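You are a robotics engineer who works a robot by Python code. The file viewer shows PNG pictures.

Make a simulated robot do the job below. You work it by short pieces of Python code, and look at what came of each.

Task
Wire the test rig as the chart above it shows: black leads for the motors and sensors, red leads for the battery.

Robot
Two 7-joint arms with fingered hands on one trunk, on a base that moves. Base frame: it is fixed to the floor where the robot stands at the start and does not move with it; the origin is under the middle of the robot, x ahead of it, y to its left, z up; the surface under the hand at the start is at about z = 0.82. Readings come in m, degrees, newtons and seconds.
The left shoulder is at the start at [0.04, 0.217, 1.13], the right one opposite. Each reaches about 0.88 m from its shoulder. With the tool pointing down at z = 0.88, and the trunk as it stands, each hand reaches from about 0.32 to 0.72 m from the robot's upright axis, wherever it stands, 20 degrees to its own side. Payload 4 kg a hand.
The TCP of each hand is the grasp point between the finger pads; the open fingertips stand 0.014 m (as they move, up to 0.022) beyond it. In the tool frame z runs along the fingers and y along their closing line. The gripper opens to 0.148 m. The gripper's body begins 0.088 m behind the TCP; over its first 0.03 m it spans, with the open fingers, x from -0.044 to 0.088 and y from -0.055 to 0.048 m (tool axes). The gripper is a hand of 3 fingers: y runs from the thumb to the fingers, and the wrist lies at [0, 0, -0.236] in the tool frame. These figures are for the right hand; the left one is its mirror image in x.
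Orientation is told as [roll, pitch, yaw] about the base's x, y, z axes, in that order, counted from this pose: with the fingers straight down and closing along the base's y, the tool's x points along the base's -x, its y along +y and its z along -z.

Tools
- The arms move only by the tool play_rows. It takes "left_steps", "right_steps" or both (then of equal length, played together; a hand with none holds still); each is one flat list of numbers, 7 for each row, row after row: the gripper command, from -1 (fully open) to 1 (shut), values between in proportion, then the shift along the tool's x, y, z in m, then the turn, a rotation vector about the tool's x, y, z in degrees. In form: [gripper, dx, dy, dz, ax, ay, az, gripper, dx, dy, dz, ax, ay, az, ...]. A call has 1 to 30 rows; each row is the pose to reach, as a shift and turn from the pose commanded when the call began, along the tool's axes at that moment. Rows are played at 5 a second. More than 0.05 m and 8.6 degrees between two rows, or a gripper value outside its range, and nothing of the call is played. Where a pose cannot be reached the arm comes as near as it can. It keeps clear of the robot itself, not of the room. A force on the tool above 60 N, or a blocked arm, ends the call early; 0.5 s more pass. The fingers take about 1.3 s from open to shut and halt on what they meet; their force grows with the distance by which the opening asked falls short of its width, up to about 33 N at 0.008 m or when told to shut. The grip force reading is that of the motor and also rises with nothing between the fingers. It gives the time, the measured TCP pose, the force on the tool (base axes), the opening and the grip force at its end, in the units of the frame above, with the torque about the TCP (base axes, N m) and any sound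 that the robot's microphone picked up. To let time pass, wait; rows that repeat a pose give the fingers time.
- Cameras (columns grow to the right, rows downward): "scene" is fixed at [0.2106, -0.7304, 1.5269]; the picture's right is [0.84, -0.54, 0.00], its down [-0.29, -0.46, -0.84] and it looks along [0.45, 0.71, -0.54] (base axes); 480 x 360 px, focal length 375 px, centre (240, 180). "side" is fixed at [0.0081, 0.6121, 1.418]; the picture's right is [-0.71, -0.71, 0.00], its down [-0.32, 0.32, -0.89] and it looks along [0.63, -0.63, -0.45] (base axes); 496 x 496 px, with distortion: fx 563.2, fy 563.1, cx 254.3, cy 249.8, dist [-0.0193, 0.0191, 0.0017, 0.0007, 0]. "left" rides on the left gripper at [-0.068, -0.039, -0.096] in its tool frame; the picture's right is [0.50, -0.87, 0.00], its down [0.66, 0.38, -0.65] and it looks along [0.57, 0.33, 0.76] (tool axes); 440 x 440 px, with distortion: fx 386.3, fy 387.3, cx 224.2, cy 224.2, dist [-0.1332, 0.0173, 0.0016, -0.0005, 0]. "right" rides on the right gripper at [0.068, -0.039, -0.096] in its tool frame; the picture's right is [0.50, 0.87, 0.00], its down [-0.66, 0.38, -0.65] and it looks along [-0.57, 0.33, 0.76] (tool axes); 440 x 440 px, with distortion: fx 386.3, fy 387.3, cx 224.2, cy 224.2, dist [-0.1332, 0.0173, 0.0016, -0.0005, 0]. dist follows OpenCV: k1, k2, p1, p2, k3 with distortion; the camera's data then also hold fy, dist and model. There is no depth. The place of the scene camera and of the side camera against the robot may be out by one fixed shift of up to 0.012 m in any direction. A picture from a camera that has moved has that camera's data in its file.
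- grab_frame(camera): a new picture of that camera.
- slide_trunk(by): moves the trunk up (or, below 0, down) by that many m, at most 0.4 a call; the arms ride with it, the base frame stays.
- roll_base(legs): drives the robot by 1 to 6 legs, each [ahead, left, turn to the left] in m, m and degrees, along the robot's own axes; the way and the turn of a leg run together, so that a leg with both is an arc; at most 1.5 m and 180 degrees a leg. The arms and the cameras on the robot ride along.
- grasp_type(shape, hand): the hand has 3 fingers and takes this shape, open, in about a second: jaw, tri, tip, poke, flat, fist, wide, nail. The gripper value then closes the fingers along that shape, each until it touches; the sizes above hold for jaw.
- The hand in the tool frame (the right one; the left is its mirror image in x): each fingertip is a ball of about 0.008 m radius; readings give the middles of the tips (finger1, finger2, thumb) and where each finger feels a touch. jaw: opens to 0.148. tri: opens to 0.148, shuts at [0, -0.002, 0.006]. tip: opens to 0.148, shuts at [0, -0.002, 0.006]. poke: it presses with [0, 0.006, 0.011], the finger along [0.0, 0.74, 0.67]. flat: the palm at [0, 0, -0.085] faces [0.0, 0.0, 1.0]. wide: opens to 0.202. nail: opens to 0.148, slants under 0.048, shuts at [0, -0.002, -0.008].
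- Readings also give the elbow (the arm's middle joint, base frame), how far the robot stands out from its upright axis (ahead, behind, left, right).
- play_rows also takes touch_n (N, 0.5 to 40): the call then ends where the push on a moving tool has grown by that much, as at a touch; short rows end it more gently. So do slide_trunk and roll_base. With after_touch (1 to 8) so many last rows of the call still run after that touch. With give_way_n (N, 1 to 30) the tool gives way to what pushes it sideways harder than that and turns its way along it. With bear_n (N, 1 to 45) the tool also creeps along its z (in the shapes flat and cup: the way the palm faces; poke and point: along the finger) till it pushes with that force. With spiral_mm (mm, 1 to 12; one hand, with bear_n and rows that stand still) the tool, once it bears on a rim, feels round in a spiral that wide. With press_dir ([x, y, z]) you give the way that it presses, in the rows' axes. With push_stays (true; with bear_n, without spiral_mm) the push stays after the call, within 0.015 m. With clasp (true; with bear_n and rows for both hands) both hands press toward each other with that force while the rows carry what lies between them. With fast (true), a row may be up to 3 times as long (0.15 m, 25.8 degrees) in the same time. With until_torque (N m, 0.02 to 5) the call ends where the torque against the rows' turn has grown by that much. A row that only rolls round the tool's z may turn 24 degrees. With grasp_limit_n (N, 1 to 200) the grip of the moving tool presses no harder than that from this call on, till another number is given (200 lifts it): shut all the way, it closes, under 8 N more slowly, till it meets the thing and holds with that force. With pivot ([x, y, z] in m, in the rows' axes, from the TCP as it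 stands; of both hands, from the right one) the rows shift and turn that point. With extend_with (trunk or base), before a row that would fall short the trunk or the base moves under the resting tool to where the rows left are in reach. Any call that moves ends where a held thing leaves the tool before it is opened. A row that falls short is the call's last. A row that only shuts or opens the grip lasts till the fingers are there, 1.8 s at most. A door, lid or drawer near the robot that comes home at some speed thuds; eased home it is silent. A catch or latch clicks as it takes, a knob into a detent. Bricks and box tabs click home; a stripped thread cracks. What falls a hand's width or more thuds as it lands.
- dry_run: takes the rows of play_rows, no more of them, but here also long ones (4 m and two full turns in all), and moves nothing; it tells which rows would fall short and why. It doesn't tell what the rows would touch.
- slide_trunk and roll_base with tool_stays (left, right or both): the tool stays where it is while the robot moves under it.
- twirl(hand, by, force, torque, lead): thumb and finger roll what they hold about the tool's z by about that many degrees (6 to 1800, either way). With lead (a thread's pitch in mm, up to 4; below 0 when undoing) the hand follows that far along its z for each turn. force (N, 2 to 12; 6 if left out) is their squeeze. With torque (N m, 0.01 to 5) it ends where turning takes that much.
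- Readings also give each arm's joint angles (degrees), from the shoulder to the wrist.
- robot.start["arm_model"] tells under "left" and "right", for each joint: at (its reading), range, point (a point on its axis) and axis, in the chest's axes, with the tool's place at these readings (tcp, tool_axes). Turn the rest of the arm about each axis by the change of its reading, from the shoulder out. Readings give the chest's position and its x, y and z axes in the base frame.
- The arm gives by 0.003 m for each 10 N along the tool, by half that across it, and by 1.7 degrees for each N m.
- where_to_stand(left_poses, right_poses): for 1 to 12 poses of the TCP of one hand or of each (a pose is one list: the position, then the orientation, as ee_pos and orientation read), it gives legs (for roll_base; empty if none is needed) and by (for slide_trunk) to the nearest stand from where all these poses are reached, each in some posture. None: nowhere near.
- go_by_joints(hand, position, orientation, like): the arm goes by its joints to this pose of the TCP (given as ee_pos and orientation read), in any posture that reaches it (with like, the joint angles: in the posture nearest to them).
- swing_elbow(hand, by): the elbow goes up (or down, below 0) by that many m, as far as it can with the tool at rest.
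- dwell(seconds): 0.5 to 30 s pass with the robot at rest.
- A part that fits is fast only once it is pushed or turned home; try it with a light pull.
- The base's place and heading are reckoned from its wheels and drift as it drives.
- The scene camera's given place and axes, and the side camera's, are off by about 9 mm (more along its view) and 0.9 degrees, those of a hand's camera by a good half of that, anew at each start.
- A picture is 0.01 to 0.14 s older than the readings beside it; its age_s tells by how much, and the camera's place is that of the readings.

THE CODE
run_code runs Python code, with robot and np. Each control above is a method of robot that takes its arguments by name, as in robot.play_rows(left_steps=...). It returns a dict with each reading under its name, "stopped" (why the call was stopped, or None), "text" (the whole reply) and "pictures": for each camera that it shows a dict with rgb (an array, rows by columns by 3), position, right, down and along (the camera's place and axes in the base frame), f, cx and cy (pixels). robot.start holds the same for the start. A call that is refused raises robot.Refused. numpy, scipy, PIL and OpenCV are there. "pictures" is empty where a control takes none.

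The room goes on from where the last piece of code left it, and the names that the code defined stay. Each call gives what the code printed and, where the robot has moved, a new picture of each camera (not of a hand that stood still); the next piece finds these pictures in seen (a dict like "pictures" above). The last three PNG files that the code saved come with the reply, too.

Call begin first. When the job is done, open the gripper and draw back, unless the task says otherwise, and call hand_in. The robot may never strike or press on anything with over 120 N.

Request:
begin()

```text
The code runs in /workdir/runs/start0.
t: 0.0
left_ee_pos: [0.5245, 0.3189, 1.271]
left_orientation: [0.0, 0.0, 0.0]
left_contact_force: [-0.5, 0.0, 0.4]
left_torque: [-0.01, 0.0, 0.04]
left_width: 0.1479
left_finger_force: 0.0
left_shape: jaw
left_fingertips: [[-0.0713, 0.0405, 0.0057], [0.0708, 0.0407, 0.0058], [-0.0005, -0.0823, 0.0063]]
left_joint angles: [141.4, 23.8, -133.0, 44.0, -105.7, 146.6, -138.2]
left_elbow: [0.2688, 0.3461, 1.3826]
right_ee_pos: [0.3654, -0.1138, 1.2797]
right_orientation: [0.1, 0.1, 0.0]
right_contact_force: [0.9, 0.3, -1.0]
right_torque: [0.02, -0.02, -0.01]
right_width: 0.148
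right_finger_force: 0.0
right_shape: jaw
right_fingertips: [[0.0709, 0.0406, 0.0066], [-0.0704, 0.0413, 0.0062], [-0.0003, -0.0816, 0.0059]]
right_joint angles: [138.9, 25.2, -87.4, 86.7, -104.5, 148.2, 102.0]
right_elbow: [0.2655, -0.345, 1.3893]
trunk travel left (down, up): [-0.3, 0.206]
robot x, y, heading: [-0.0005, -0.0026, 0.1]
stands out: [0.619, 0.276, 0.419, 0.411]
chest position: [0.0051, 0.0002, 1.1295]
chest axes: [[1.0, 0.0, -0.0041], [0.0, 1.0, -0.0004], [0.0041, 0.0004, 1.0]]
at 0 s; pictures: scene, right, left, side
```

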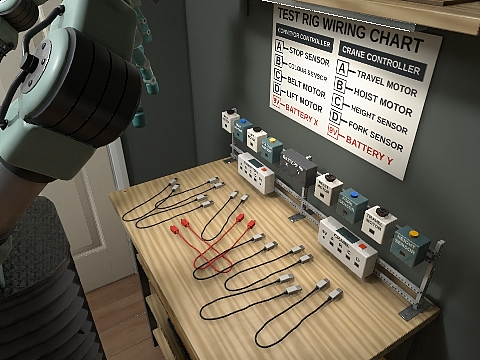

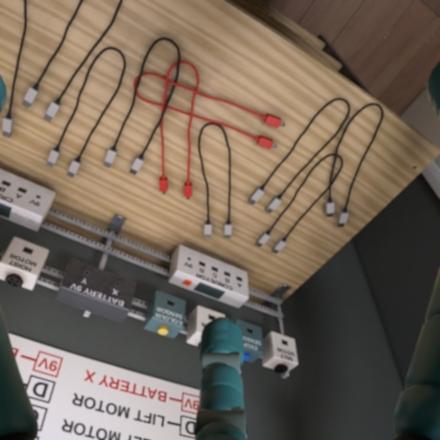

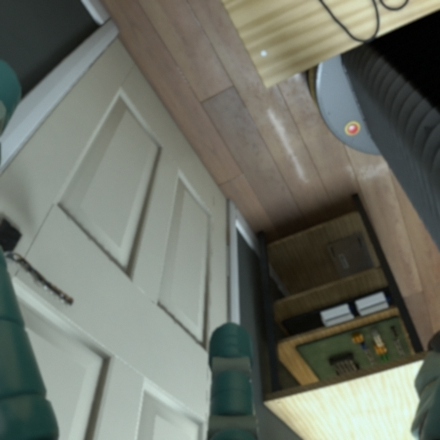

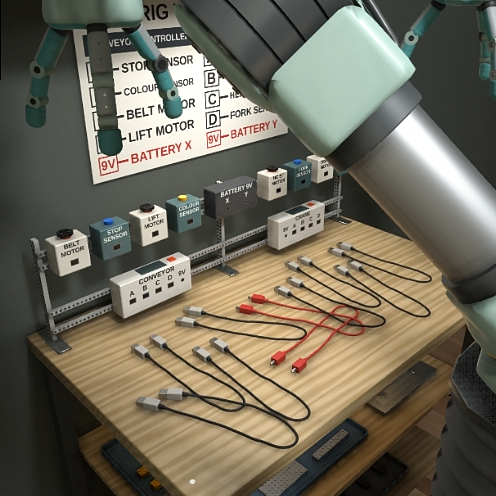

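```python
import cv2, os, time
from PIL import Image
print(os.getcwd())
S=robot.start
print(S.keys())
for k,p in S['pictures'].items():
    print(k,{a:(b if a!='rgb' else b.shape) for a,b in p.items()})
print(S['arm_model'])
def save(img,name,scale=1,crop=None):
    if crop is not None:
        x0,y0,x1,y1=crop; img=img[y0:y1,x0:x1]
    im=cv2.resize(img,None,fx=scale,fy=scale,interpolation=cv2.INTER_CUBIC)
    Image.fromarray(im).save(name)
save(S['pictures']['scene']['rgb'],'a.png',3)
save(S['pictures']['side']['rgb'],'b.png',3,(0,100,496,496))
save(S['pictures']['right']['rgb'],'c.png',2.5)
```

```text
/workdir/runs/start0
dict_keys(['stopped', 'text', 't', 'left_ee_pos', 'left_orientation', 'left_contact_force', 'left_torque', 'left_width', 'left_finger_force', 'left_shape', 'left_fingertips', 'left_joint angles', 'left_elbow', 'right_ee_pos', 'right_orientation', 'right_contact_force', 'right_torque', 'right_width', 'right_finger_force', 'right_shape', 'right_fingertips', 'right_joint angles', 'right_elbow', 'trunk travel left (down, up)', 'robot x, y, heading', 'stands out', 'chest position', 'chest axes', 'pictures', 'arm_model'])
scene {'position': array([ 0.2106, -0.7304,  1.5269]), 'right': array([ 0.8441, -0.5362,  0.    ]), 'down': array([-0.29  , -0.4565, -0.8411]), 'along': array([ 0.451 ,  0.71  , -0.5409]), 'f': 374.8, 'cx': 240.0, 'cy': 180.0, 'age_s': 0.093, 'rgb': (360, 480, 3)}
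right {'position': array([ 0.2978, -0.1533,  1.3749]), 'right': array([-0.4984,  0.867 ,  0.0026]), 'down': array([0.6575, 0.376 , 0.653 ]), 'along': array([ 0.5651,  0.3271, -0.7573]), 'f': 386.3, 'cx': 224.2, 'cy': 224.2, 'fy': 387.3, 'dist': array([-0.1332,  0.0173,  0.0016, -0.0005,  0.    ]), 'model': 'radial', 'age_s': 0.097, 'rgb': (440, 440, 3)}
left {'position': array([0.5919, 0.2798, 1.3673]), 'right': array([-4.998e-01, -8.662e-01, -3.000e-04]), 'down': array([-0.6555,  0.378 ,  0.6537]), 'along': array([-0.5662,  0.3269, -0.7567]), 'f': 386.3, 'cx': 224.2, 'cy': 224.2, 'fy': 387.3, 'dist': array([-0.1332,  0.0173,  0.0016, -0.0005,  0.    ]), 'model': 'radial', 'age_s': 0.115, 'rgb': (440, 440, 3)}
side {'position': array([0.0081, 0.6121, 1.418 ]), 'right': array([-0.7078, -0.7064,  0.    ]), 'down': array([-0.3173,  0.3179, -0.8934]), 'along': array([ 0.6311, -0.6324, -0.4492]), 'f': 563.2, 'cx': 254.3, 'cy': 249.8, 'fy': 563.1, 'dist': array([-0.0193,  0.0191,  0.0017,  0.0007,  0.    ]), 'model': 'radial', 'age_s': 0.116, 'rgb': (496, 496, 3)}
{'left': {'at': [141.41, 23.84, -132.97, 44.0, -105.7, 146.64, -138.23], 'range': [[-66.0, 170.0], [-23.0, 147.0], [-147.0, 147.0], [2.0, 144.0], [-164.0, 164.0], [-164.0, 164.0], [-172.0, 172.0]], 'point': [[0.0353, 0.1459, 0.001], [0.0353, 0.2161, 0.0011], [0.0975, 0.2603, 0.0797], [0.2642, 0.3435, 0.2574], [0.3411, 0.3509, 0.3106], [0.5125, 0.3179, 0.3829], [0.5129, 0.318, 0.328]], 'axis': [[0.0, -1.0, -0.0004], [-0.7842, -0.0003, 0.6205], [-0.5675, -0.4039, -0.7175], [0.4029, 0.6237, -0.6698], [-0.907, 0.1743, -0.3833], [-0.65, 0.5763, 0.4954], [-0.008, -0.0007, 1.0]], 'slides': [False, False, False, False, False, False, False], 'tcp': [0.5144, 0.3181, 0.1473], 'tool_axes': [[-1.0, -0.0003, -0.008], [-0.0003, 1.0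, 0.0007], [0.008, 0.0007, -1.0]]}, 'right': {'at': [138.92, 25.21, -87.44, 86.74, -104.55, 148.15, 102.05], 'range': [[-66.0, 170.0], [-23.0, 147.0], [-147.0, 147.0], [2.0, 144.0], [-164.0, 164.0], [-164.0, 164.0], [-172.0, 172.0]], 'point': [[0.0353, -0.1469, 0.0009], [0.0353, -0.217, 0.0009], [0.1002, -0.2638, 0.0759], [0.2588, -0.3456, 0.2614], [0.3008, -0.2819, 0.316], [0.3532, -0.116, 0.3896], [0.3536, -0.1159, 0.3346]], 'axis': [[0.0, -1.0, -0.0004], [0.7566, 0.0003, -0.6539], [0.5916, -0.4263, 0.6843], [-0.7682, -0.0407, 0.6389], [0.2777, 0.878, 0.3898], [-0.1774, 0.8477, -0.4999], [0.0059, 0.0016, -1.0]], 'slides': [False, False, False, False, False, False, False], 'tcp': [0.3546, -0.1156, 0.1539], 'tool_axes': [[-1.0, 0.0005, -0.0059], [0.0004, 1.0, 0.0016], [0.0059, 0.0016, -1.0]]}}
at 0 s; pictures: a.png, b.png, c.png
```

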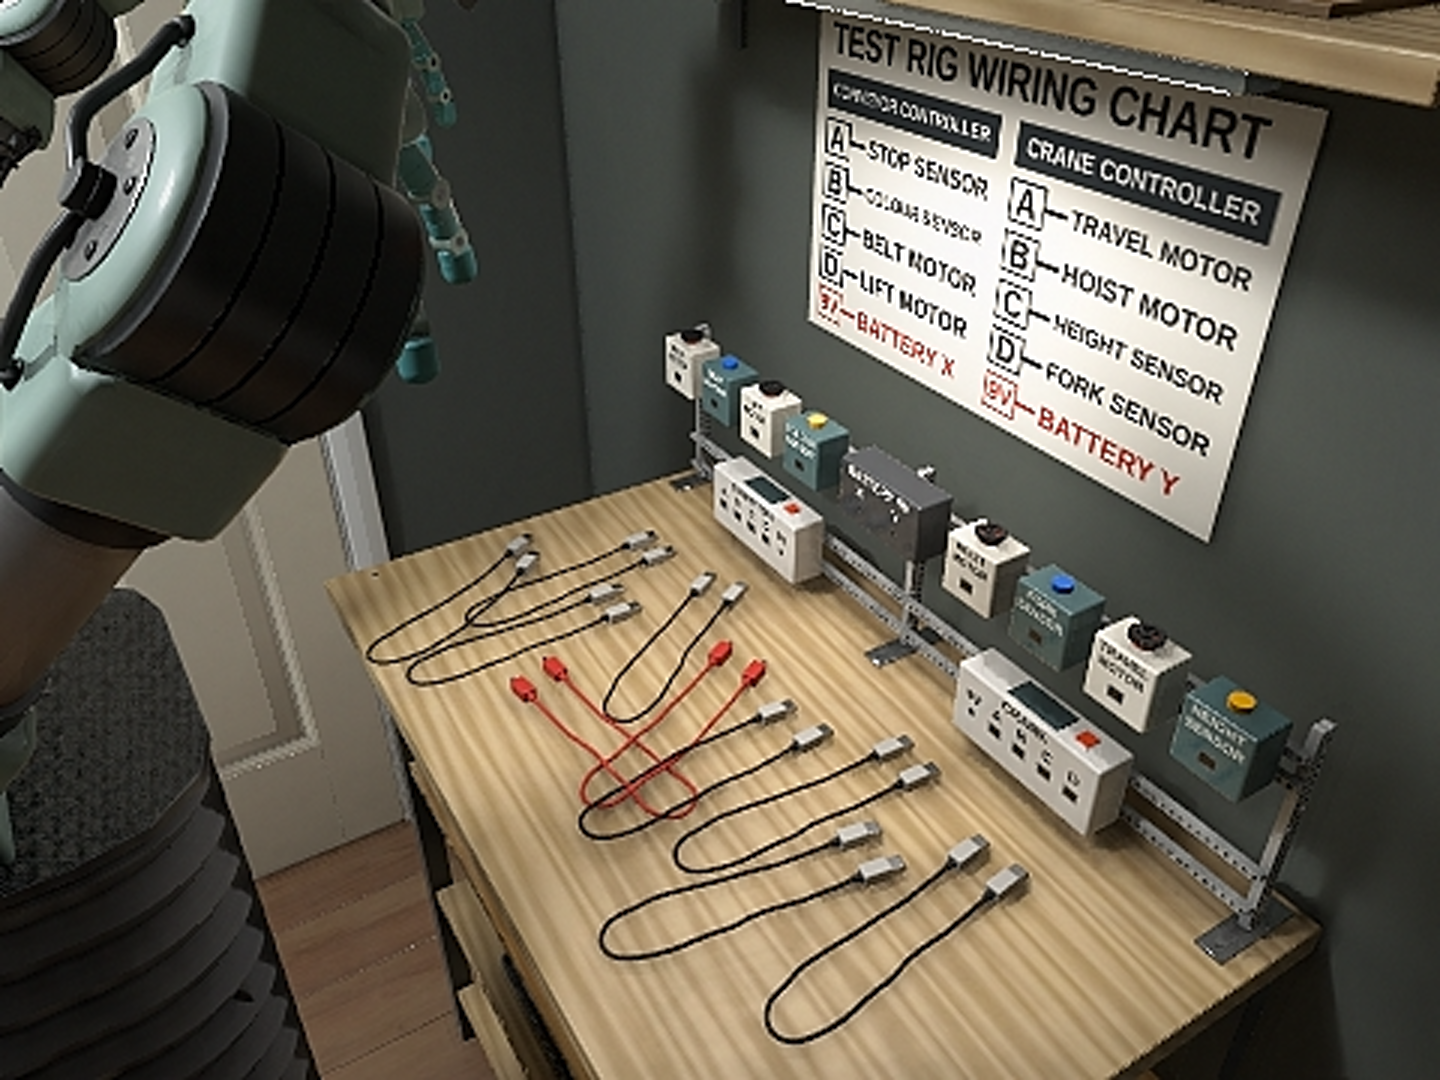

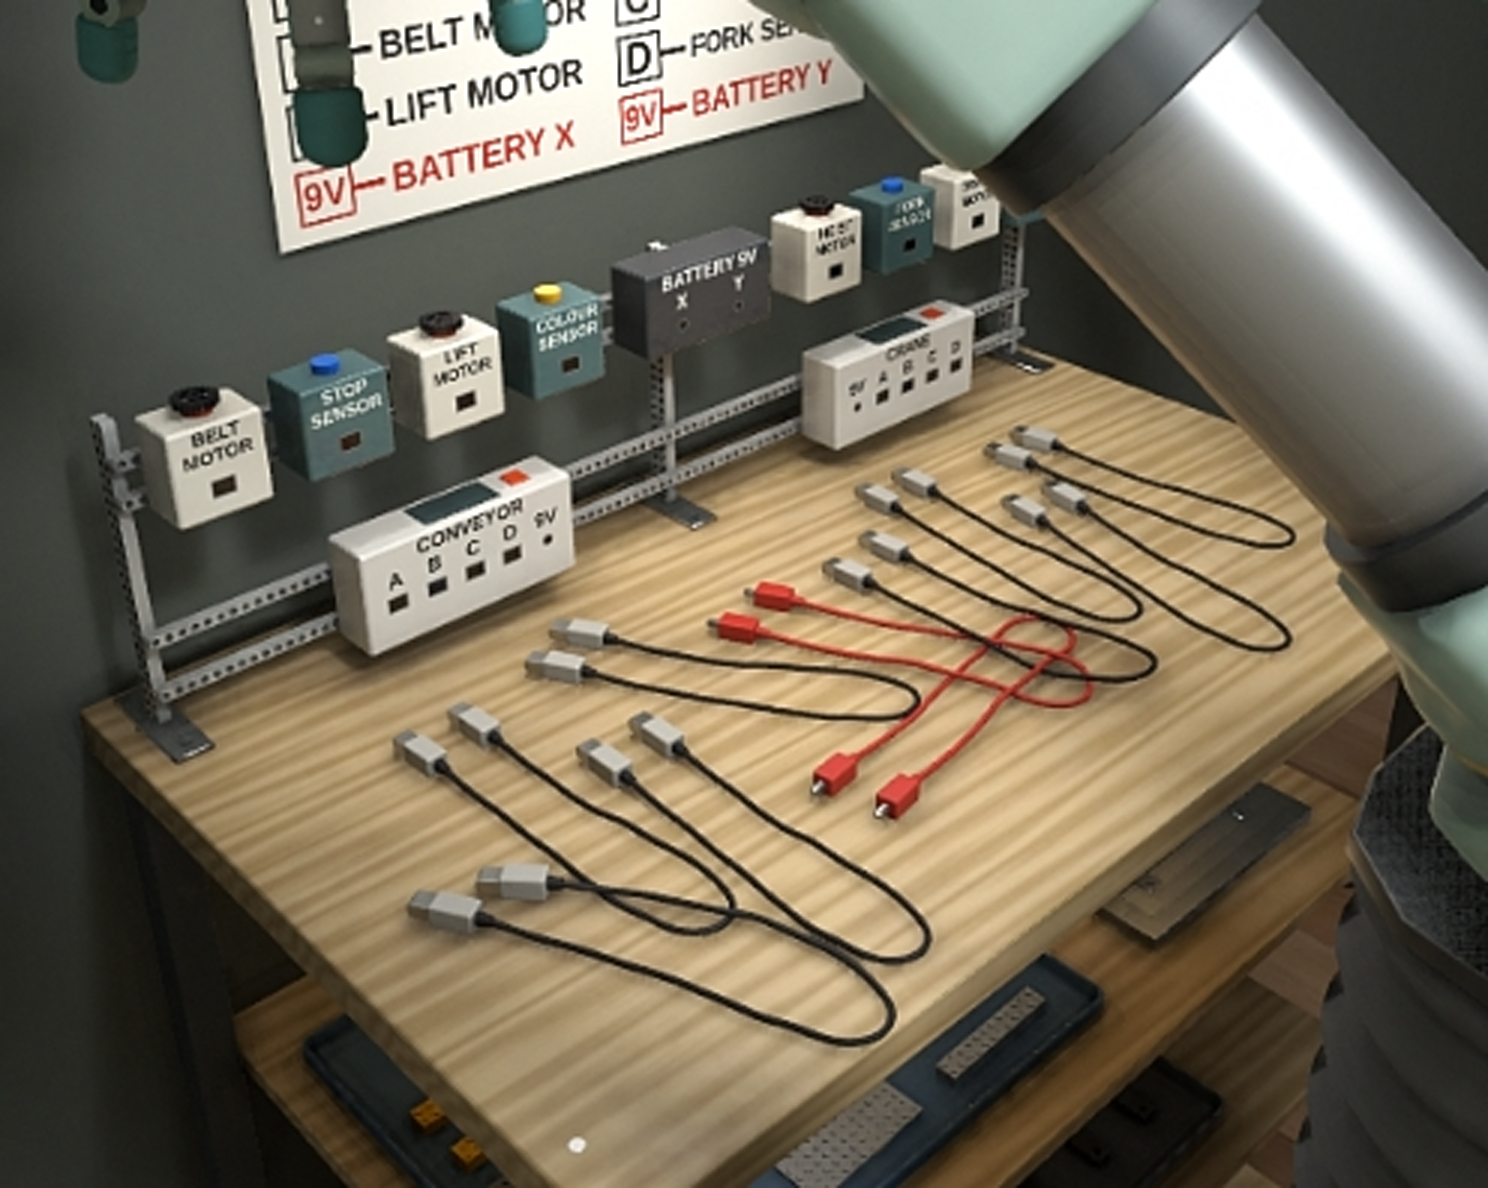

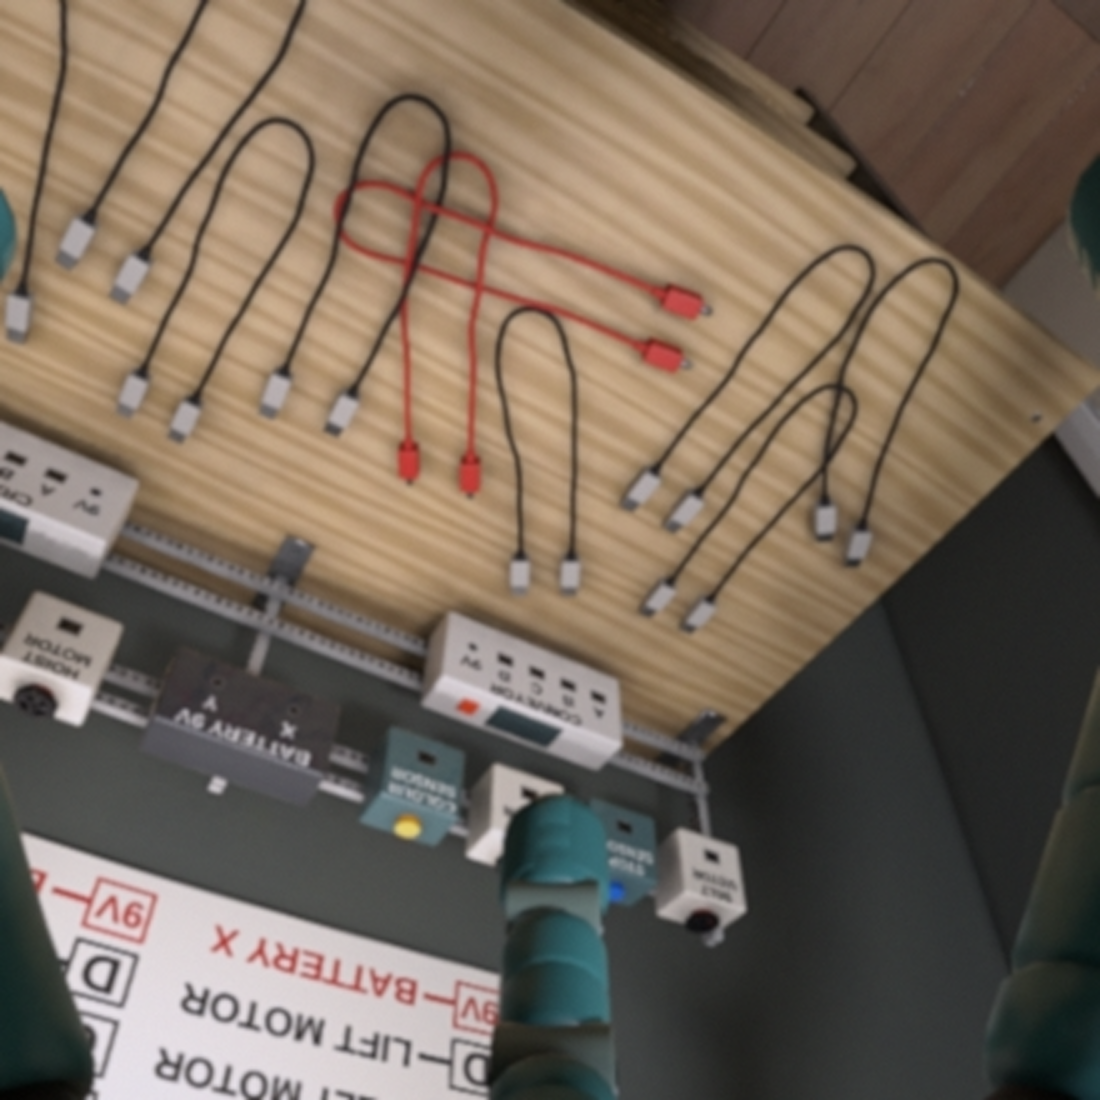

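```python
from scipy.spatial.transform import Rotation as Rot
from scipy.optimize import least_squares
np.set_printoptions(precision=4,suppress=True,linewidth=160)
def Kd(p):
    K=np.array([[p['f'],0,p['cx']],[0,p.get('fy',p['f']),p['cy']],[0,0,1.]])
    return K,np.array(p.get('dist',np.zeros(5)),float)
def camR(p):
    M=np.array([p['right'],p['down'],p['along']]).T
    u,s,vt=np.linalg.svd(M); return u@vt
def ray(p,uv):
    K,d=Kd(p)
    n=cv2.undistortPointsIter(np.array([[uv]],float),K,d,None,None,(3,50,1e-9))[0,0] if hasattr(cv2,'undistortPointsIter') else cv2.undistortPoints(np.array([[uv]],float),K,d)[0,0]
    v=camR(p)@np.array([n[0],n[1],1]); return np.array(p['position'],float),v/np.linalg.norm(v)
def proj(p,X):
    K,d=Kd(p); X=np.atleast_2d(X)
    Xc=(X-p['position'])@camR(p)
    x=Xc[:,0]/Xc[:,2]; y=Xc[:,1]/Xc[:,2]; r2=x*x+y*y
    k=1+d[0]*r2+d[1]*r2*r2
    xd=x*k+2*d[2]*x*y+d[3]*(r2+2*x*x); yd=y*k+d[2]*(r2+2*y*y)+2*d[3]*x*y
    return np.c_[K[0,0]*xd+K[0,2],K[1,1]*yd+K[1,2]]
def onplane(p,uv,ax,val):
    o,v=ray(p,uv); return o+v*(val-o[ax])/v[ax]
def tri(obs):
    A=np.zeros((3,3));b=np.zeros(3)
    rs=[ray(p,uv) for p,uv in obs]
    for o,v in rs:
        M=np.eye(3)-np.outer(v,v);A+=M;b+=M@o
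    X=np.linalg.solve(A,b)
    return X,np.array([np.linalg.norm(np.cross(X-o,v)) for o,v in rs])
P0=S['pictures']
sc=lambda x,y:(P0['scene'],((x+.5)/3-.5,(y+.5)/3-.5))
sd=lambda x,y:(P0['side'],((x+.5)/3-.5,(y+.5)/3-.5+100))
rt=lambda x,y:(P0['right'],((x+.5)/2.5-.5,(y+.5)/2.5-.5))
pts={'belt':[sc(678,378),sd(224,486),rt(712,856)],
'stop':[sd(350,440),rt(625,826)],
'colour':[sd(570,364),rt(427,757)],
'hoist':[sc(966,586),sd(836,270),rt(69,626)],
'fork':[sc(1036,633),sd(909,244)],
'travel':[sc(1115,694),sd(978,221)],
'cvA':[sc(724,502),sd(398,603),rt(598,697)],
'cvD':[sc(765,535),sd(512,554),rt(505,660)],
'cv9':[sc(781,549),sd(547,540),rt(473,647)],
'cr9':[sc(971,711),sd(857,407),rt(96,493)],
'crA':[sc(994,732),sd(882,397),rt(55,476)],
'crD':[sc(1070,794),sd(956,365)],
'redplug':[sc(523,688),sd(897,795),rt(682,302)],
'plug':[sc(702,583),sd(563,666),rt(569,573)],
'plug2':[sc(893,748),sd(917,483),rt(133,390)],
'corner':[sc(325,580),rt(1105,370)],
}
for k,o in pts.items(): print(k,*tri(o))
```

```text
belt [0.7763 0.2514 0.999 ] [0.0112 0.003  0.0088]
stop [0.7745 0.1727 0.9932] [0.003 0.003]
colour [0.7678 0.0192 0.9953] [0.0019 0.0019]
hoist [ 0.7648 -0.2117  1.0014] [0.0108 0.0053 0.0067]
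fork [ 0.7657 -0.2906  1.0052] [0.0089 0.0089]
travel [ 0.7634 -0.3688  1.0037] [0.0082 0.0082]
cvA [0.774  0.1566 0.8877] [0.0124 0.0054 0.0077]
cvD [0.7709 0.0741 0.8897] [0.0131 0.0063 0.0074]
cv9 [0.7713 0.0467 0.8883] [0.0125 0.0063 0.0065]
cr9 [ 0.7652 -0.2363  0.8881] [0.0106 0.007  0.005 ]
crA [ 0.7652 -0.2643  0.8869] [0.01   0.007  0.0046]
crD [ 0.7641 -0.3509  0.8898] [0.0089 0.0089]
redplug [0.4812 0.041  0.8443] [0.0079 0.007  0.0039]
plug [0.7044 0.0909 0.8459] [0.0114 0.0069 0.0055]
plug2 [ 0.6944 -0.2265  0.8632] [0.0164 0.0125 0.0085]
corner [0.3718 0.2676 0.8827] [0.0012 0.0012]
at 0 s; pictures: none, as the robot has not moved
```

```python
LAST=dict(S)
def upd(r):
    LAST.update({k:v for k,v in r.items() if k!='pictures'}); return r
for shape in ['tip','nail','jaw']:
    r=upd(robot.grasp_type(shape=shape,hand='right'))
    print(shape)
    for g in [0.0,0.4,0.6,0.75,0.9,1.0]:
        r=upd(robot.play_rows(right_steps=[g,0,0,0,0,0,0]*2))
        print(g,r['right_width'],r['right_finger_force'],r['right_fingertips'])
        if g==0.75:
            p=robot.grab_frame(camera='right')['pictures']['right']
            save(p['rgb'],f'{shape}.png',1.5)
print(r['text'])
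```

```text
tip
0.0 0.0733 0.1 [[0.0394, 0.0219, 0.006], [-0.0384, 0.0217, 0.0064], [-0.0002, -0.0446, 0.0063]]
0.4 0.0447 0.1 [[0.0264, 0.0147, 0.0058], [-0.0255, 0.0153, 0.0057], [0.0002, -0.03, 0.0061]]
0.6 0.0265 0.0 [[0.0129, 0.008, 0.0036], [-0.0131, 0.0084, 0.0035], [-0.0004, -0.0171, 0.004]]
0.75 0.0177 0.0 [[0.0139, 0.0081, 0.0052], [-0.0148, 0.0084, 0.006], [0.0002, -0.0171, 0.0063]]
0.9 0.0069 0.1 [[0.0099, 0.0056, 0.006], [-0.0098, 0.0059, 0.0053], [0.0002, -0.0115, 0.0068]]
1.0 0.0 32.9 [[0.0053, 0.0044, 0.0052], [-0.0051, 0.0034, 0.0052], [-0.0004, -0.005, 0.0054]]
nail
0.0 0.0727 0.2 [[0.0385, 0.0225, 0.0058], [-0.0368, 0.0223, 0.0055], [-0.0005, -0.0447, 0.0062]]
0.4 0.0466 0.1 [[0.0261, 0.015, -0.0079], [-0.0263, 0.0151, -0.0082], [-0.0004, -0.031, -0.0076]]
0.6 0.0289 0.0 [[0.0181, 0.0114, -0.0092], [-0.0184, 0.011, -0.0083], [-0.0007, -0.022, -0.0085]]
0.75 0.0178 0.0 [[0.0154, 0.008, -0.0086], [-0.0155, 0.0082, -0.0079], [0.0006, -0.0172, -0.0078]]
0.9 0.0066 0.1 [[0.0068, 0.0042, -0.0099], [-0.0066, 0.0031, -0.0101], [0.0001, -0.0088, -0.0107]]
1.0 0.0002 33.3 [[0.0047, 0.0043, -0.0086], [-0.0061, 0.0031, -0.0089], [-0.0003, -0.005, -0.0094]]
jaw
0.0 0.0743 0.1 [[0.0393, 0.0219, 0.0065], [-0.0394, 0.0223, 0.0066], [0.0001, -0.0461, 0.0056]]
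0.4 0.0434 0.0 [[0.0255, 0.0149, 0.0053], [-0.0263, 0.0146, 0.0058], [0.0003, -0.0303, 0.006]]
0.6 0.0282 0.0 [[0.0145, 0.0092, 0.0042], [-0.0151, 0.009, 0.0037], [0.0003, -0.0187, 0.0048]]
0.75 0.0172 0.0 [[0.0144, 0.0087, 0.0064], [-0.0145, 0.009, 0.0066], [0.0, -0.017, 0.0065]]
0.9 0.0074 0.1 [[0.0089, 0.0052, 0.0052], [-0.0083, 0.007, 0.0058], [0.0001, -0.011, 0.0064]]
1.0 0.0002 33.0 [[0.0046, 0.0021, 0.0043], [-0.0058, 0.0032, 0.0061], [-0.0011, -0.0052, 0.0054]]
t: 27.5
left_ee_pos: [0.5245, 0.3185, 1.2711]
left_orientation: [0.0, 0.1, 0.0]
left_contact_force: [-0.6, -0.5, -1.0]
left_mean force: [-0.06, 0.1, 0.04]
left_torque: [-0.01, -0.01, -0.01]
left_width: 0.1479
left_finger_force: 0.1
left_shape: jaw
left_fingertips: [[-0.0713, 0.0405, 0.0057], [0.0708, 0.0407, 0.0058], [-0.0005, -0.0823, 0.0063]]
left_joint angles: [141.4, 23.7, -133.1, 43.8, -105.7, 146.8, -138.4]
left_elbow: [0.2702, 0.3426, 1.3842]
right_ee_pos: [0.364, -0.1154, 1.2803]
right_orientation: [0.1, 0.2, 0.0]
right_contact_force: [0.4, 0.2, 0.3]
right_mean force: [0.32, 0.09, -0.13]
right_torque: [-0.02, 0.02, -0.01]
right_width: 0.0002
right_finger_force: 33.0
right_shape: jaw
right_fingertips: [[0.0046, 0.0021, 0.0043], [-0.0058, 0.0032, 0.0061], [-0.0011, -0.0052, 0.0054]]
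right_joint angles: [139.2, 25.3, -87.5, 86.8, -104.4, 148.4, 101.9]
right_elbow: [0.2612, -0.3465, 1.3895]
right joints allow a turn about the tool's z of: [80.0, -270.0]
trunk travel left (down, up): [-0.3, 0.206]
robot x, y, heading: [-0.0005, -0.0026, 0.1]
stands out: [0.62, 0.276, 0.419, 0.412]
chest position: [0.0051, 0.0002, 1.1295]
chest axes: [[1.0, 0.0, -0.0041], [0.0, 1.0, -0.0004], [0.0041, 0.0004, 1.0]]
at 28 s; pictures: scene, right, side, tip.png, nail.png, jaw.png
```

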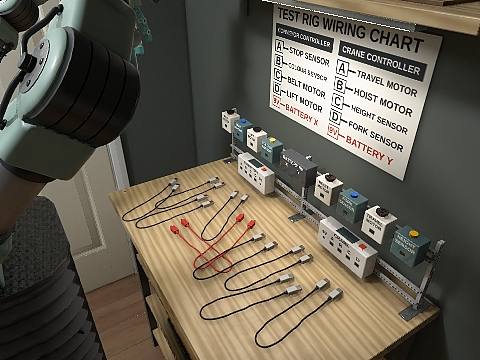

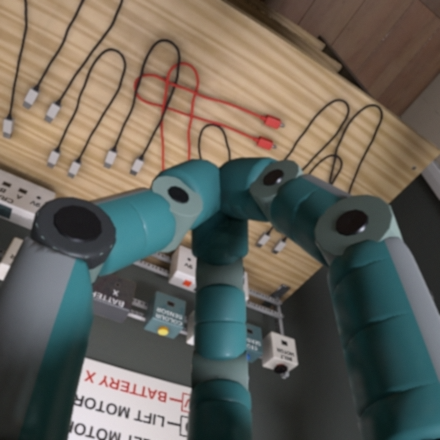

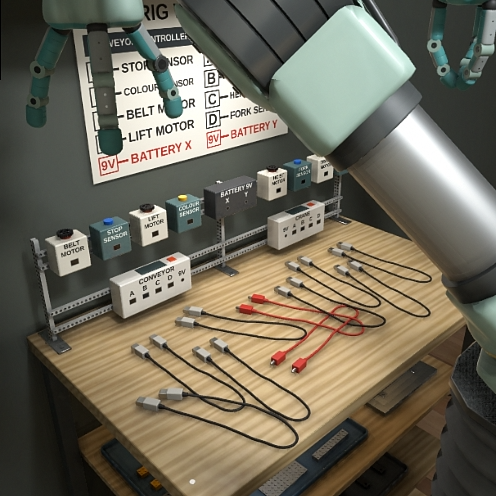

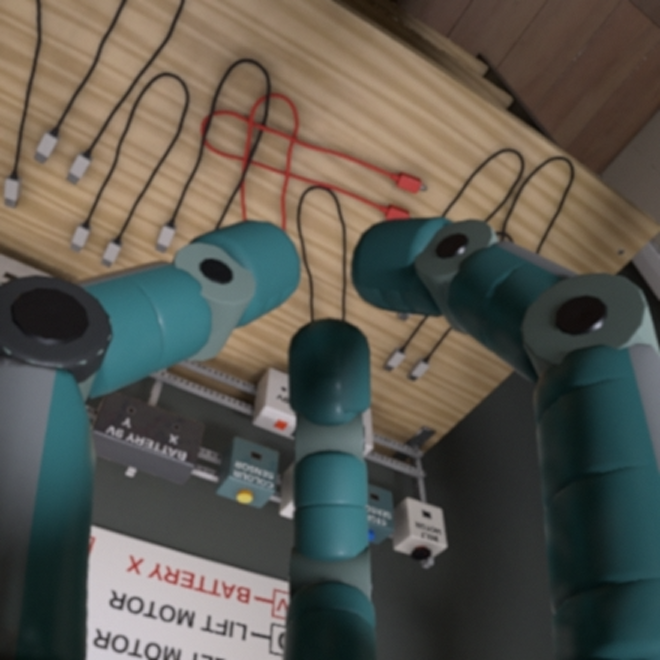

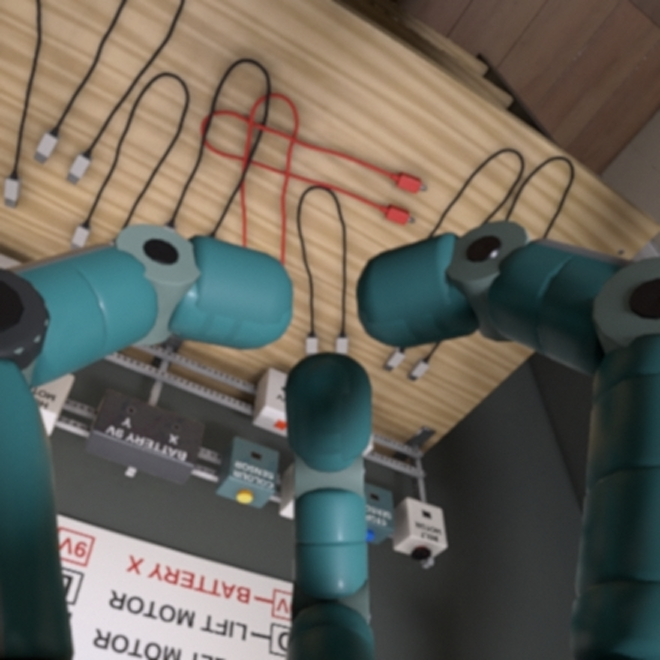

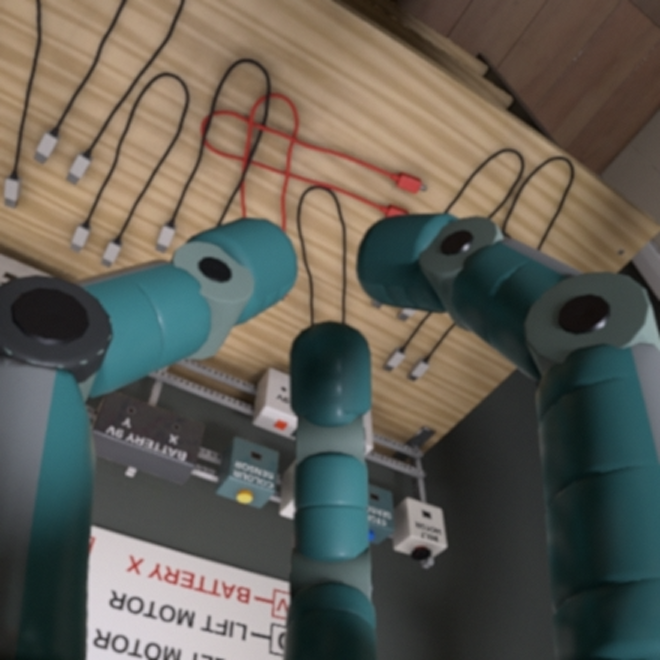

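```python
R0=np.diag([-1.,1,-1])
def rpy2R(o): return Rot.from_euler('xyz',o,degrees=True).as_matrix()@R0
def R2rpy(R): return Rot.from_matrix(R@R0.T).as_euler('xyz',degrees=True)
def rx(a): return Rot.from_euler('x',a,degrees=True).as_matrix()
def ry(a): return Rot.from_euler('y',a,degrees=True).as_matrix()
def rz(a): return Rot.from_euler('z',a,degrees=True).as_matrix()
def pose(h,r=None):
    r=r or LAST
    return np.array(r[h+'_ee_pos'],float),rpy2R(r[h+'_orientation'])
GRIP={'right':1.0,'left':-1.0}
def rows_to(h,p,R,g,step=0.03,astep=7.0,nmin=1,p0=None,Rs=None):
    if p0 is None: p0,Rs=pose(h)
    d=Rs.T@(np.array(p)-p0); a=Rot.from_matrix(Rs.T@R).as_rotvec(degrees=True)
    n=int(max(nmin,np.ceil(np.linalg.norm(d)/step),np.ceil(np.linalg.norm(a)/astep)))
    return [[g,*(d*i/n),*(a*i/n)] for i in range(1,n+1)]
def flat(rows): return [float(x) for r in rows for x in r]
def brief(h,r=None):
    r=r or LAST
    print(h,'t',r['t'],'pos',r[h+'_ee_pos'],'ori',r[h+'_orientation'],'F',r[h+'_contact_force'],'w',r[h+'_width'],'gf',r[h+'_finger_force'],'stop',r['stopped'])
def extra(r):
    known=('t:','left_','right_','trunk travel','robot x','stands out','chest','right joints allow','left joints allow')
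    for l in r['text'].split('\n'):
        if not l.startswith(known) and l.strip(): print('  >>',l)
def move(h,p=None,R=None,g=None,step=0.03,astep=7.0,hold=0,quiet=False,**kw):
    if g is None: g=GRIP[h]
    GRIP[h]=g
    pc,Rc=pose(h)
    if p is None: p=pc
    if R is None: R=Rc
    while True:
        rows=rows_to(h,p,R,g,step,astep)
        last=len(rows)+hold<=30
        rows=rows+[rows[-1]]*hold if last else rows[:min(25,len(rows)-1)]
        r=upd(robot.play_rows(**{h+'_steps':flat(rows)},**kw))
        if last or r['stopped']: break
    if not quiet or r['stopped']: brief(h,r)
    extra(r)
    return r
def dry(h,p,R):
    rows=rows_to(h,p,R,GRIP[h],0.05,8)
    if len(rows)>30: rows=[rows[i] for i in np.linspace(0,len(rows)-1,30).astype(int)]
    r=robot.dry_run(**{h+'_steps':flat(rows)}); return r['text']
DB=[]
def snap(h,tag=''):
    r=robot.grab_frame(camera=h); p=dict(r['pictures'][h])
    if h+'_ee_pos' in r: upd(r)
    p['tag']=tag; p['cam']=h
    if h in('left','right'): p['tp'],p['tR']=pose(h); p['tips']=np.array(LAST[h+'_fingertips'])
    DB.append(p); return p
r=move('right',g=-1,hold=2)
Rv=rz(-30)@R0
print(dry('right',[0.55,-0.2,1.05],Rv))
print(robot.grab_frame(camera='right').keys())
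```

```text
right t 29.1 pos [0.364, -0.1154, 1.2803] ori [0.1, 0.2, 0.0] F [0.3, -0.2, -0.6] w 0.1464 gf 0.0 stop None
every row is in reach
right fingertips at the last pose, as now bent (base frame): [[0.509, -0.129, 1.044], [0.632, -0.2, 1.044], [0.509, -0.271, 1.044]]
dict_keys(['stopped', 'text', 'taken', 'pictures'])
at 29 s; pictures: scene, right, side
```

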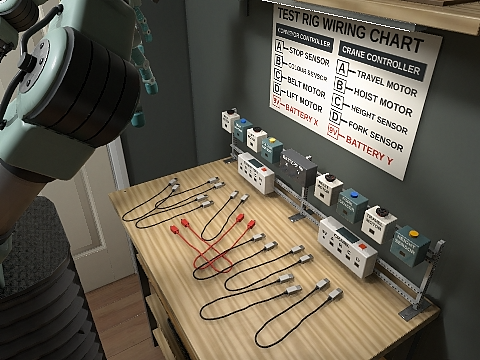

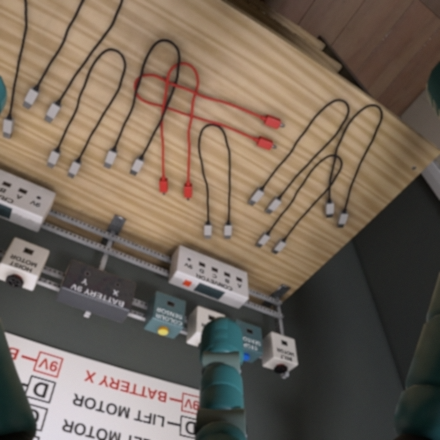

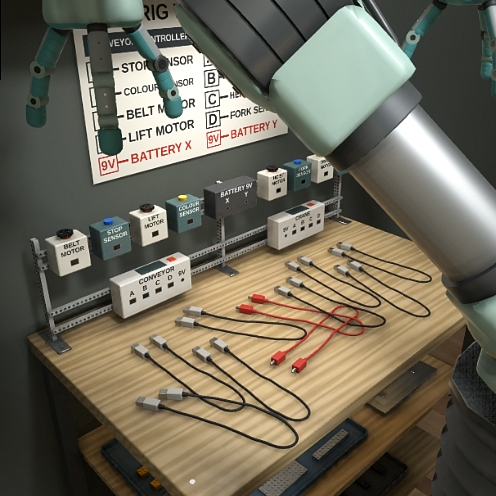

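```python
def Rt(yaw=0,tilt=0,spin=-30):
    # tool: spin about own axis first, then tilt forward, then yaw
    return rz(yaw)@ry(-tilt)@rz(spin)@R0
move('right',[0.52,-0.25,1.05],Rt(0,0)); a=snap('right','scan')
move('right',[0.62,-0.30,0.95],Rt(0,25)); b=snap('right','scan')
move('right',[0.60,-0.28,0.90],Rt(0,-10)); c=snap('right','scan')
up=lambda p:np.ascontiguousarray(p['rgb'][::-1,::-1])
save(up(a),'a.png',2.5);save(up(b),'b.png',2.5);save(up(c),'c.png',2.5)
print(LAST['right_joint angles'])
```

```text
right t 32.6 pos [0.5227, -0.2492, 1.0505] ori [-0.3, -0.2, -29.8] F [-0.2, 0.1, -0.6] w 0.1464 gf 0.0 stop None
right t 34.2 pos [0.6173, -0.3005, 0.9487] ori [13.2, -21.4, -32.5] F [0.8, -0.1, 0.5] w 0.1464 gf 0.1 stop None
right t 35.8 pos [0.601, -0.2802, 0.901] ori [-4.8, 9.0, -30.5] F [-0.3, -0.3, 0.7] w 0.1464 gf 0.0 stop None
[94.7, 29.3, -100.1, 54.6, -116.6, 116.3, 105.9]
at 36 s; pictures: scene, right, side, a.png, b.png, c.png
```

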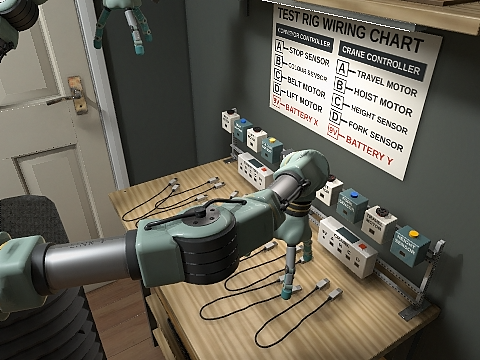

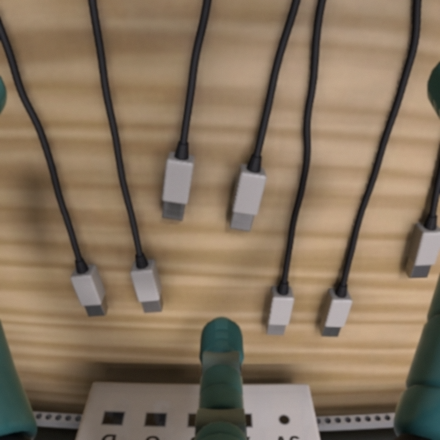

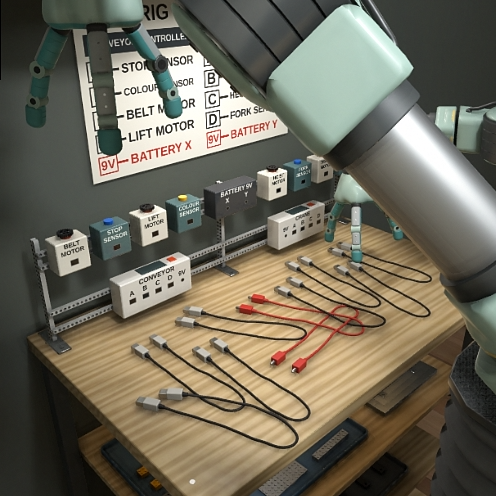

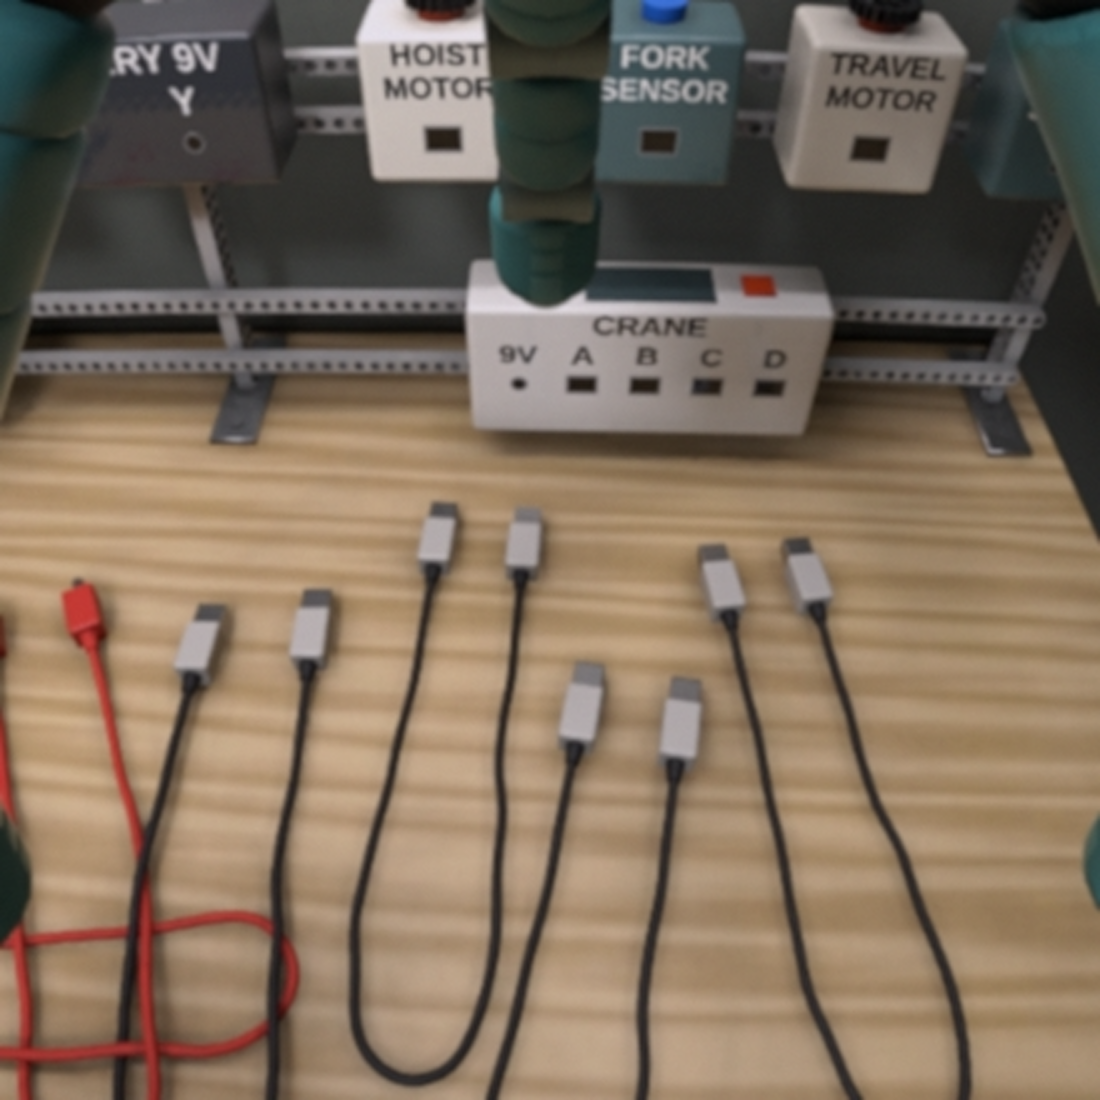

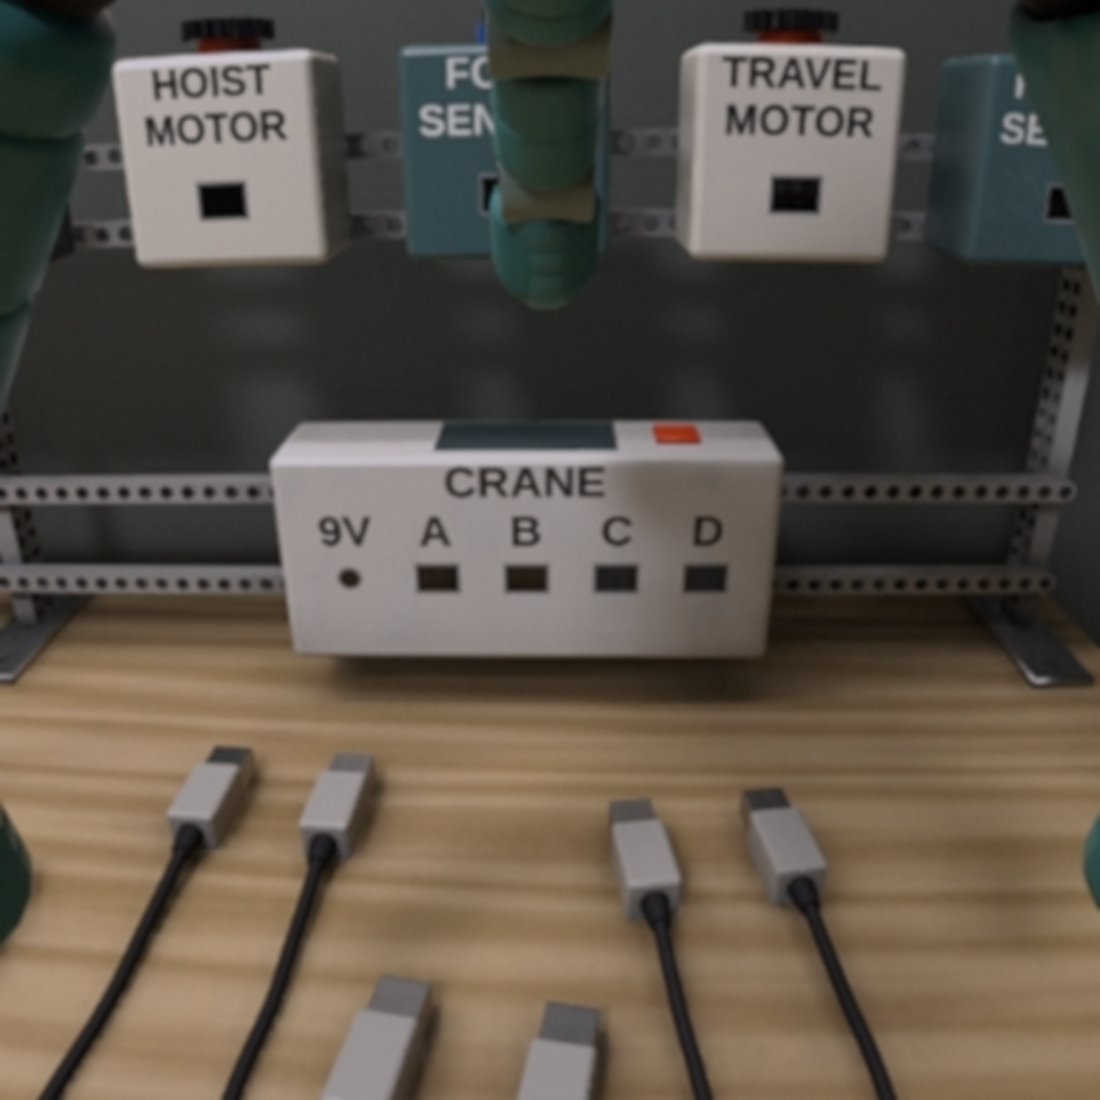

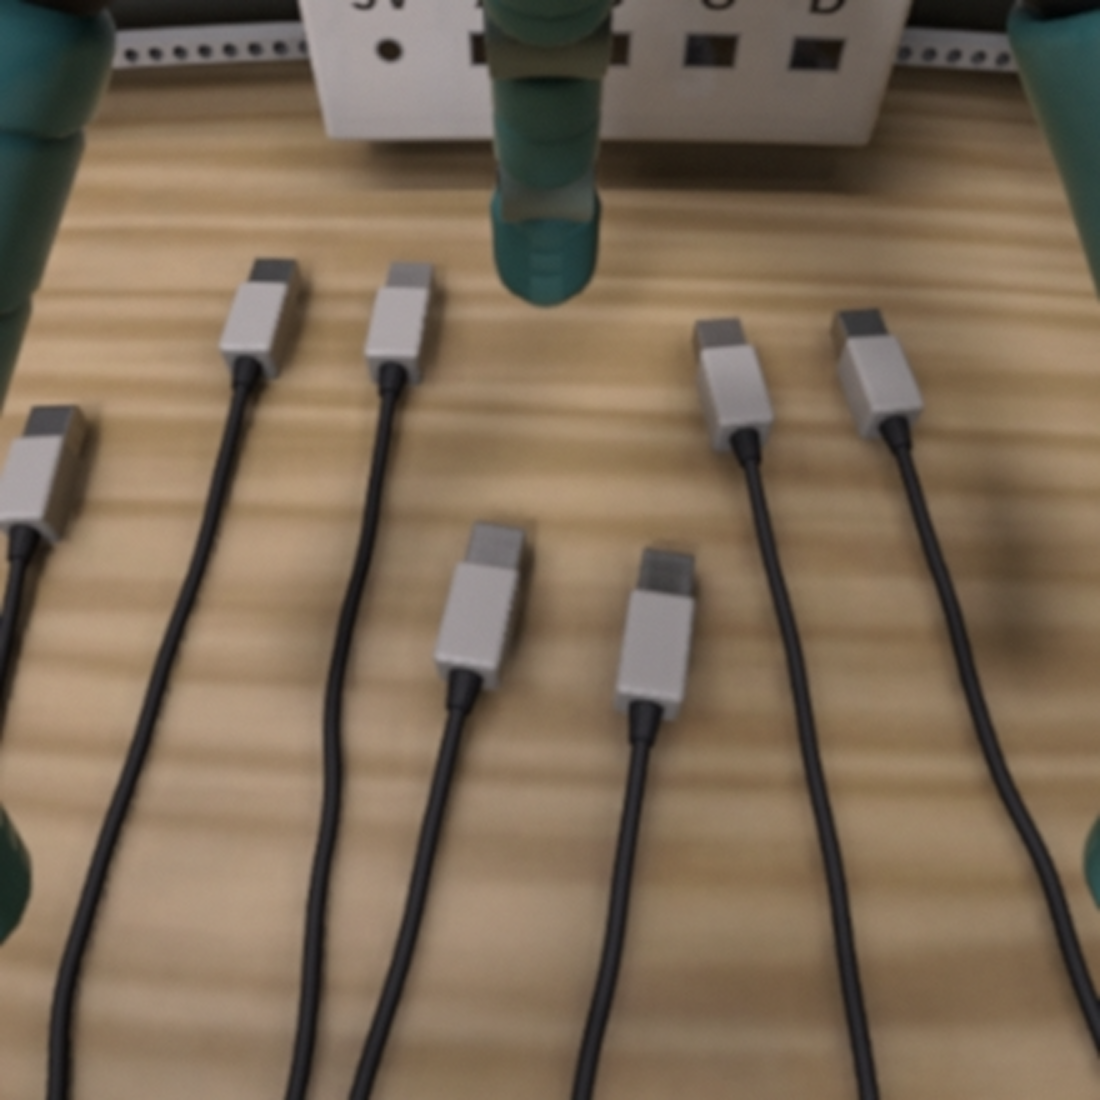

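```python
views=[([0.60,-0.33,0.93],Rt(20,15)),([0.60,-0.22,0.93],Rt(-20,15)),([0.60,-0.28,0.96],Rt(0,10,-70)),([0.58,-0.28,0.97],Rt(0,40)),
([0.60,-0.30,0.96],Rt(0,10,10)),([0.62,-0.12,0.96],Rt(0,25)),([0.60,0.0,0.96],Rt(15,20)),([0.58,0.10,0.96],Rt(25,20))]
ims=[]
for p,R in views:
    move('right',p,R,hold=1); ims.append(snap('right','scan'))
def mosaic(ims,name,n=3,scale=1.0):
    ims=[cv2.resize(i,None,fx=scale,fy=scale,interpolation=cv2.INTER_CUBIC) for i in ims]
    while len(ims)%n: ims.append(np.zeros_like(ims[0]))
    Image.fromarray(np.vstack([np.hstack(ims[i:i+n]) for i in range(0,len(ims),n)])).save(name)
mosaic([up(i) for i in ims],'a.png',3)
print(LAST['right_joint angles'])
```

```text
right t 37.7 pos [0.6003, -0.3276, 0.9298] ori [7.5, -13.3, -10.8] F [-1.0, -0.2, 0.6] w 0.1464 gf 0.0 stop None
right t 39.6 pos [0.5991, -0.2202, 0.9284] ori [7.5, -13.0, -50.8] F [-0.4, -0.3, 1.1] w 0.1464 gf 0.1 stop None
right t 41.0 pos [0.5998, -0.2819, 0.9604] ori [9.4, -3.1, -70.6] F [0.3, 0.1, -1.1] w 0.1464 gf 0.0 stop None
right t 43.0 pos [0.5802, -0.28, 0.9708] ori [22.6, -33.8, -36.9] F [1.2, -0.4, 0.6] w 0.1464 gf 0.1 stop None
right t 45.2 pos [0.6001, -0.2989, 0.9591] ori [-1.7, -10.2, 10.1] F [-0.3, 0.2, 0.1] w 0.1464 gf 0.0 stop None
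right t 47.9 pos [0.6175, -0.1219, 0.96] ori [12.9, -21.5, -32.2] F [0.3, 0.2, -0.1] w 0.1464 gf 0.1 stop None
right t 49.6 pos [0.6011, 0.0005, 0.9602] ori [10.3, -17.4, -16.5] F [0.3, -0.6, -0.4] w 0.1464 gf 0.1 stop None
right t 51.2 pos [0.5811, 0.1006, 0.9604] ori [10.3, -17.2, -7.0] F [0.7, 1.1, 0.2] w 0.1464 gf 0.0 stop None
[96.7, 1.6, -89.5, 76.8, -128.3, 95.2, 143.3]
at 51 s; pictures: scene, right, side, a.png
```

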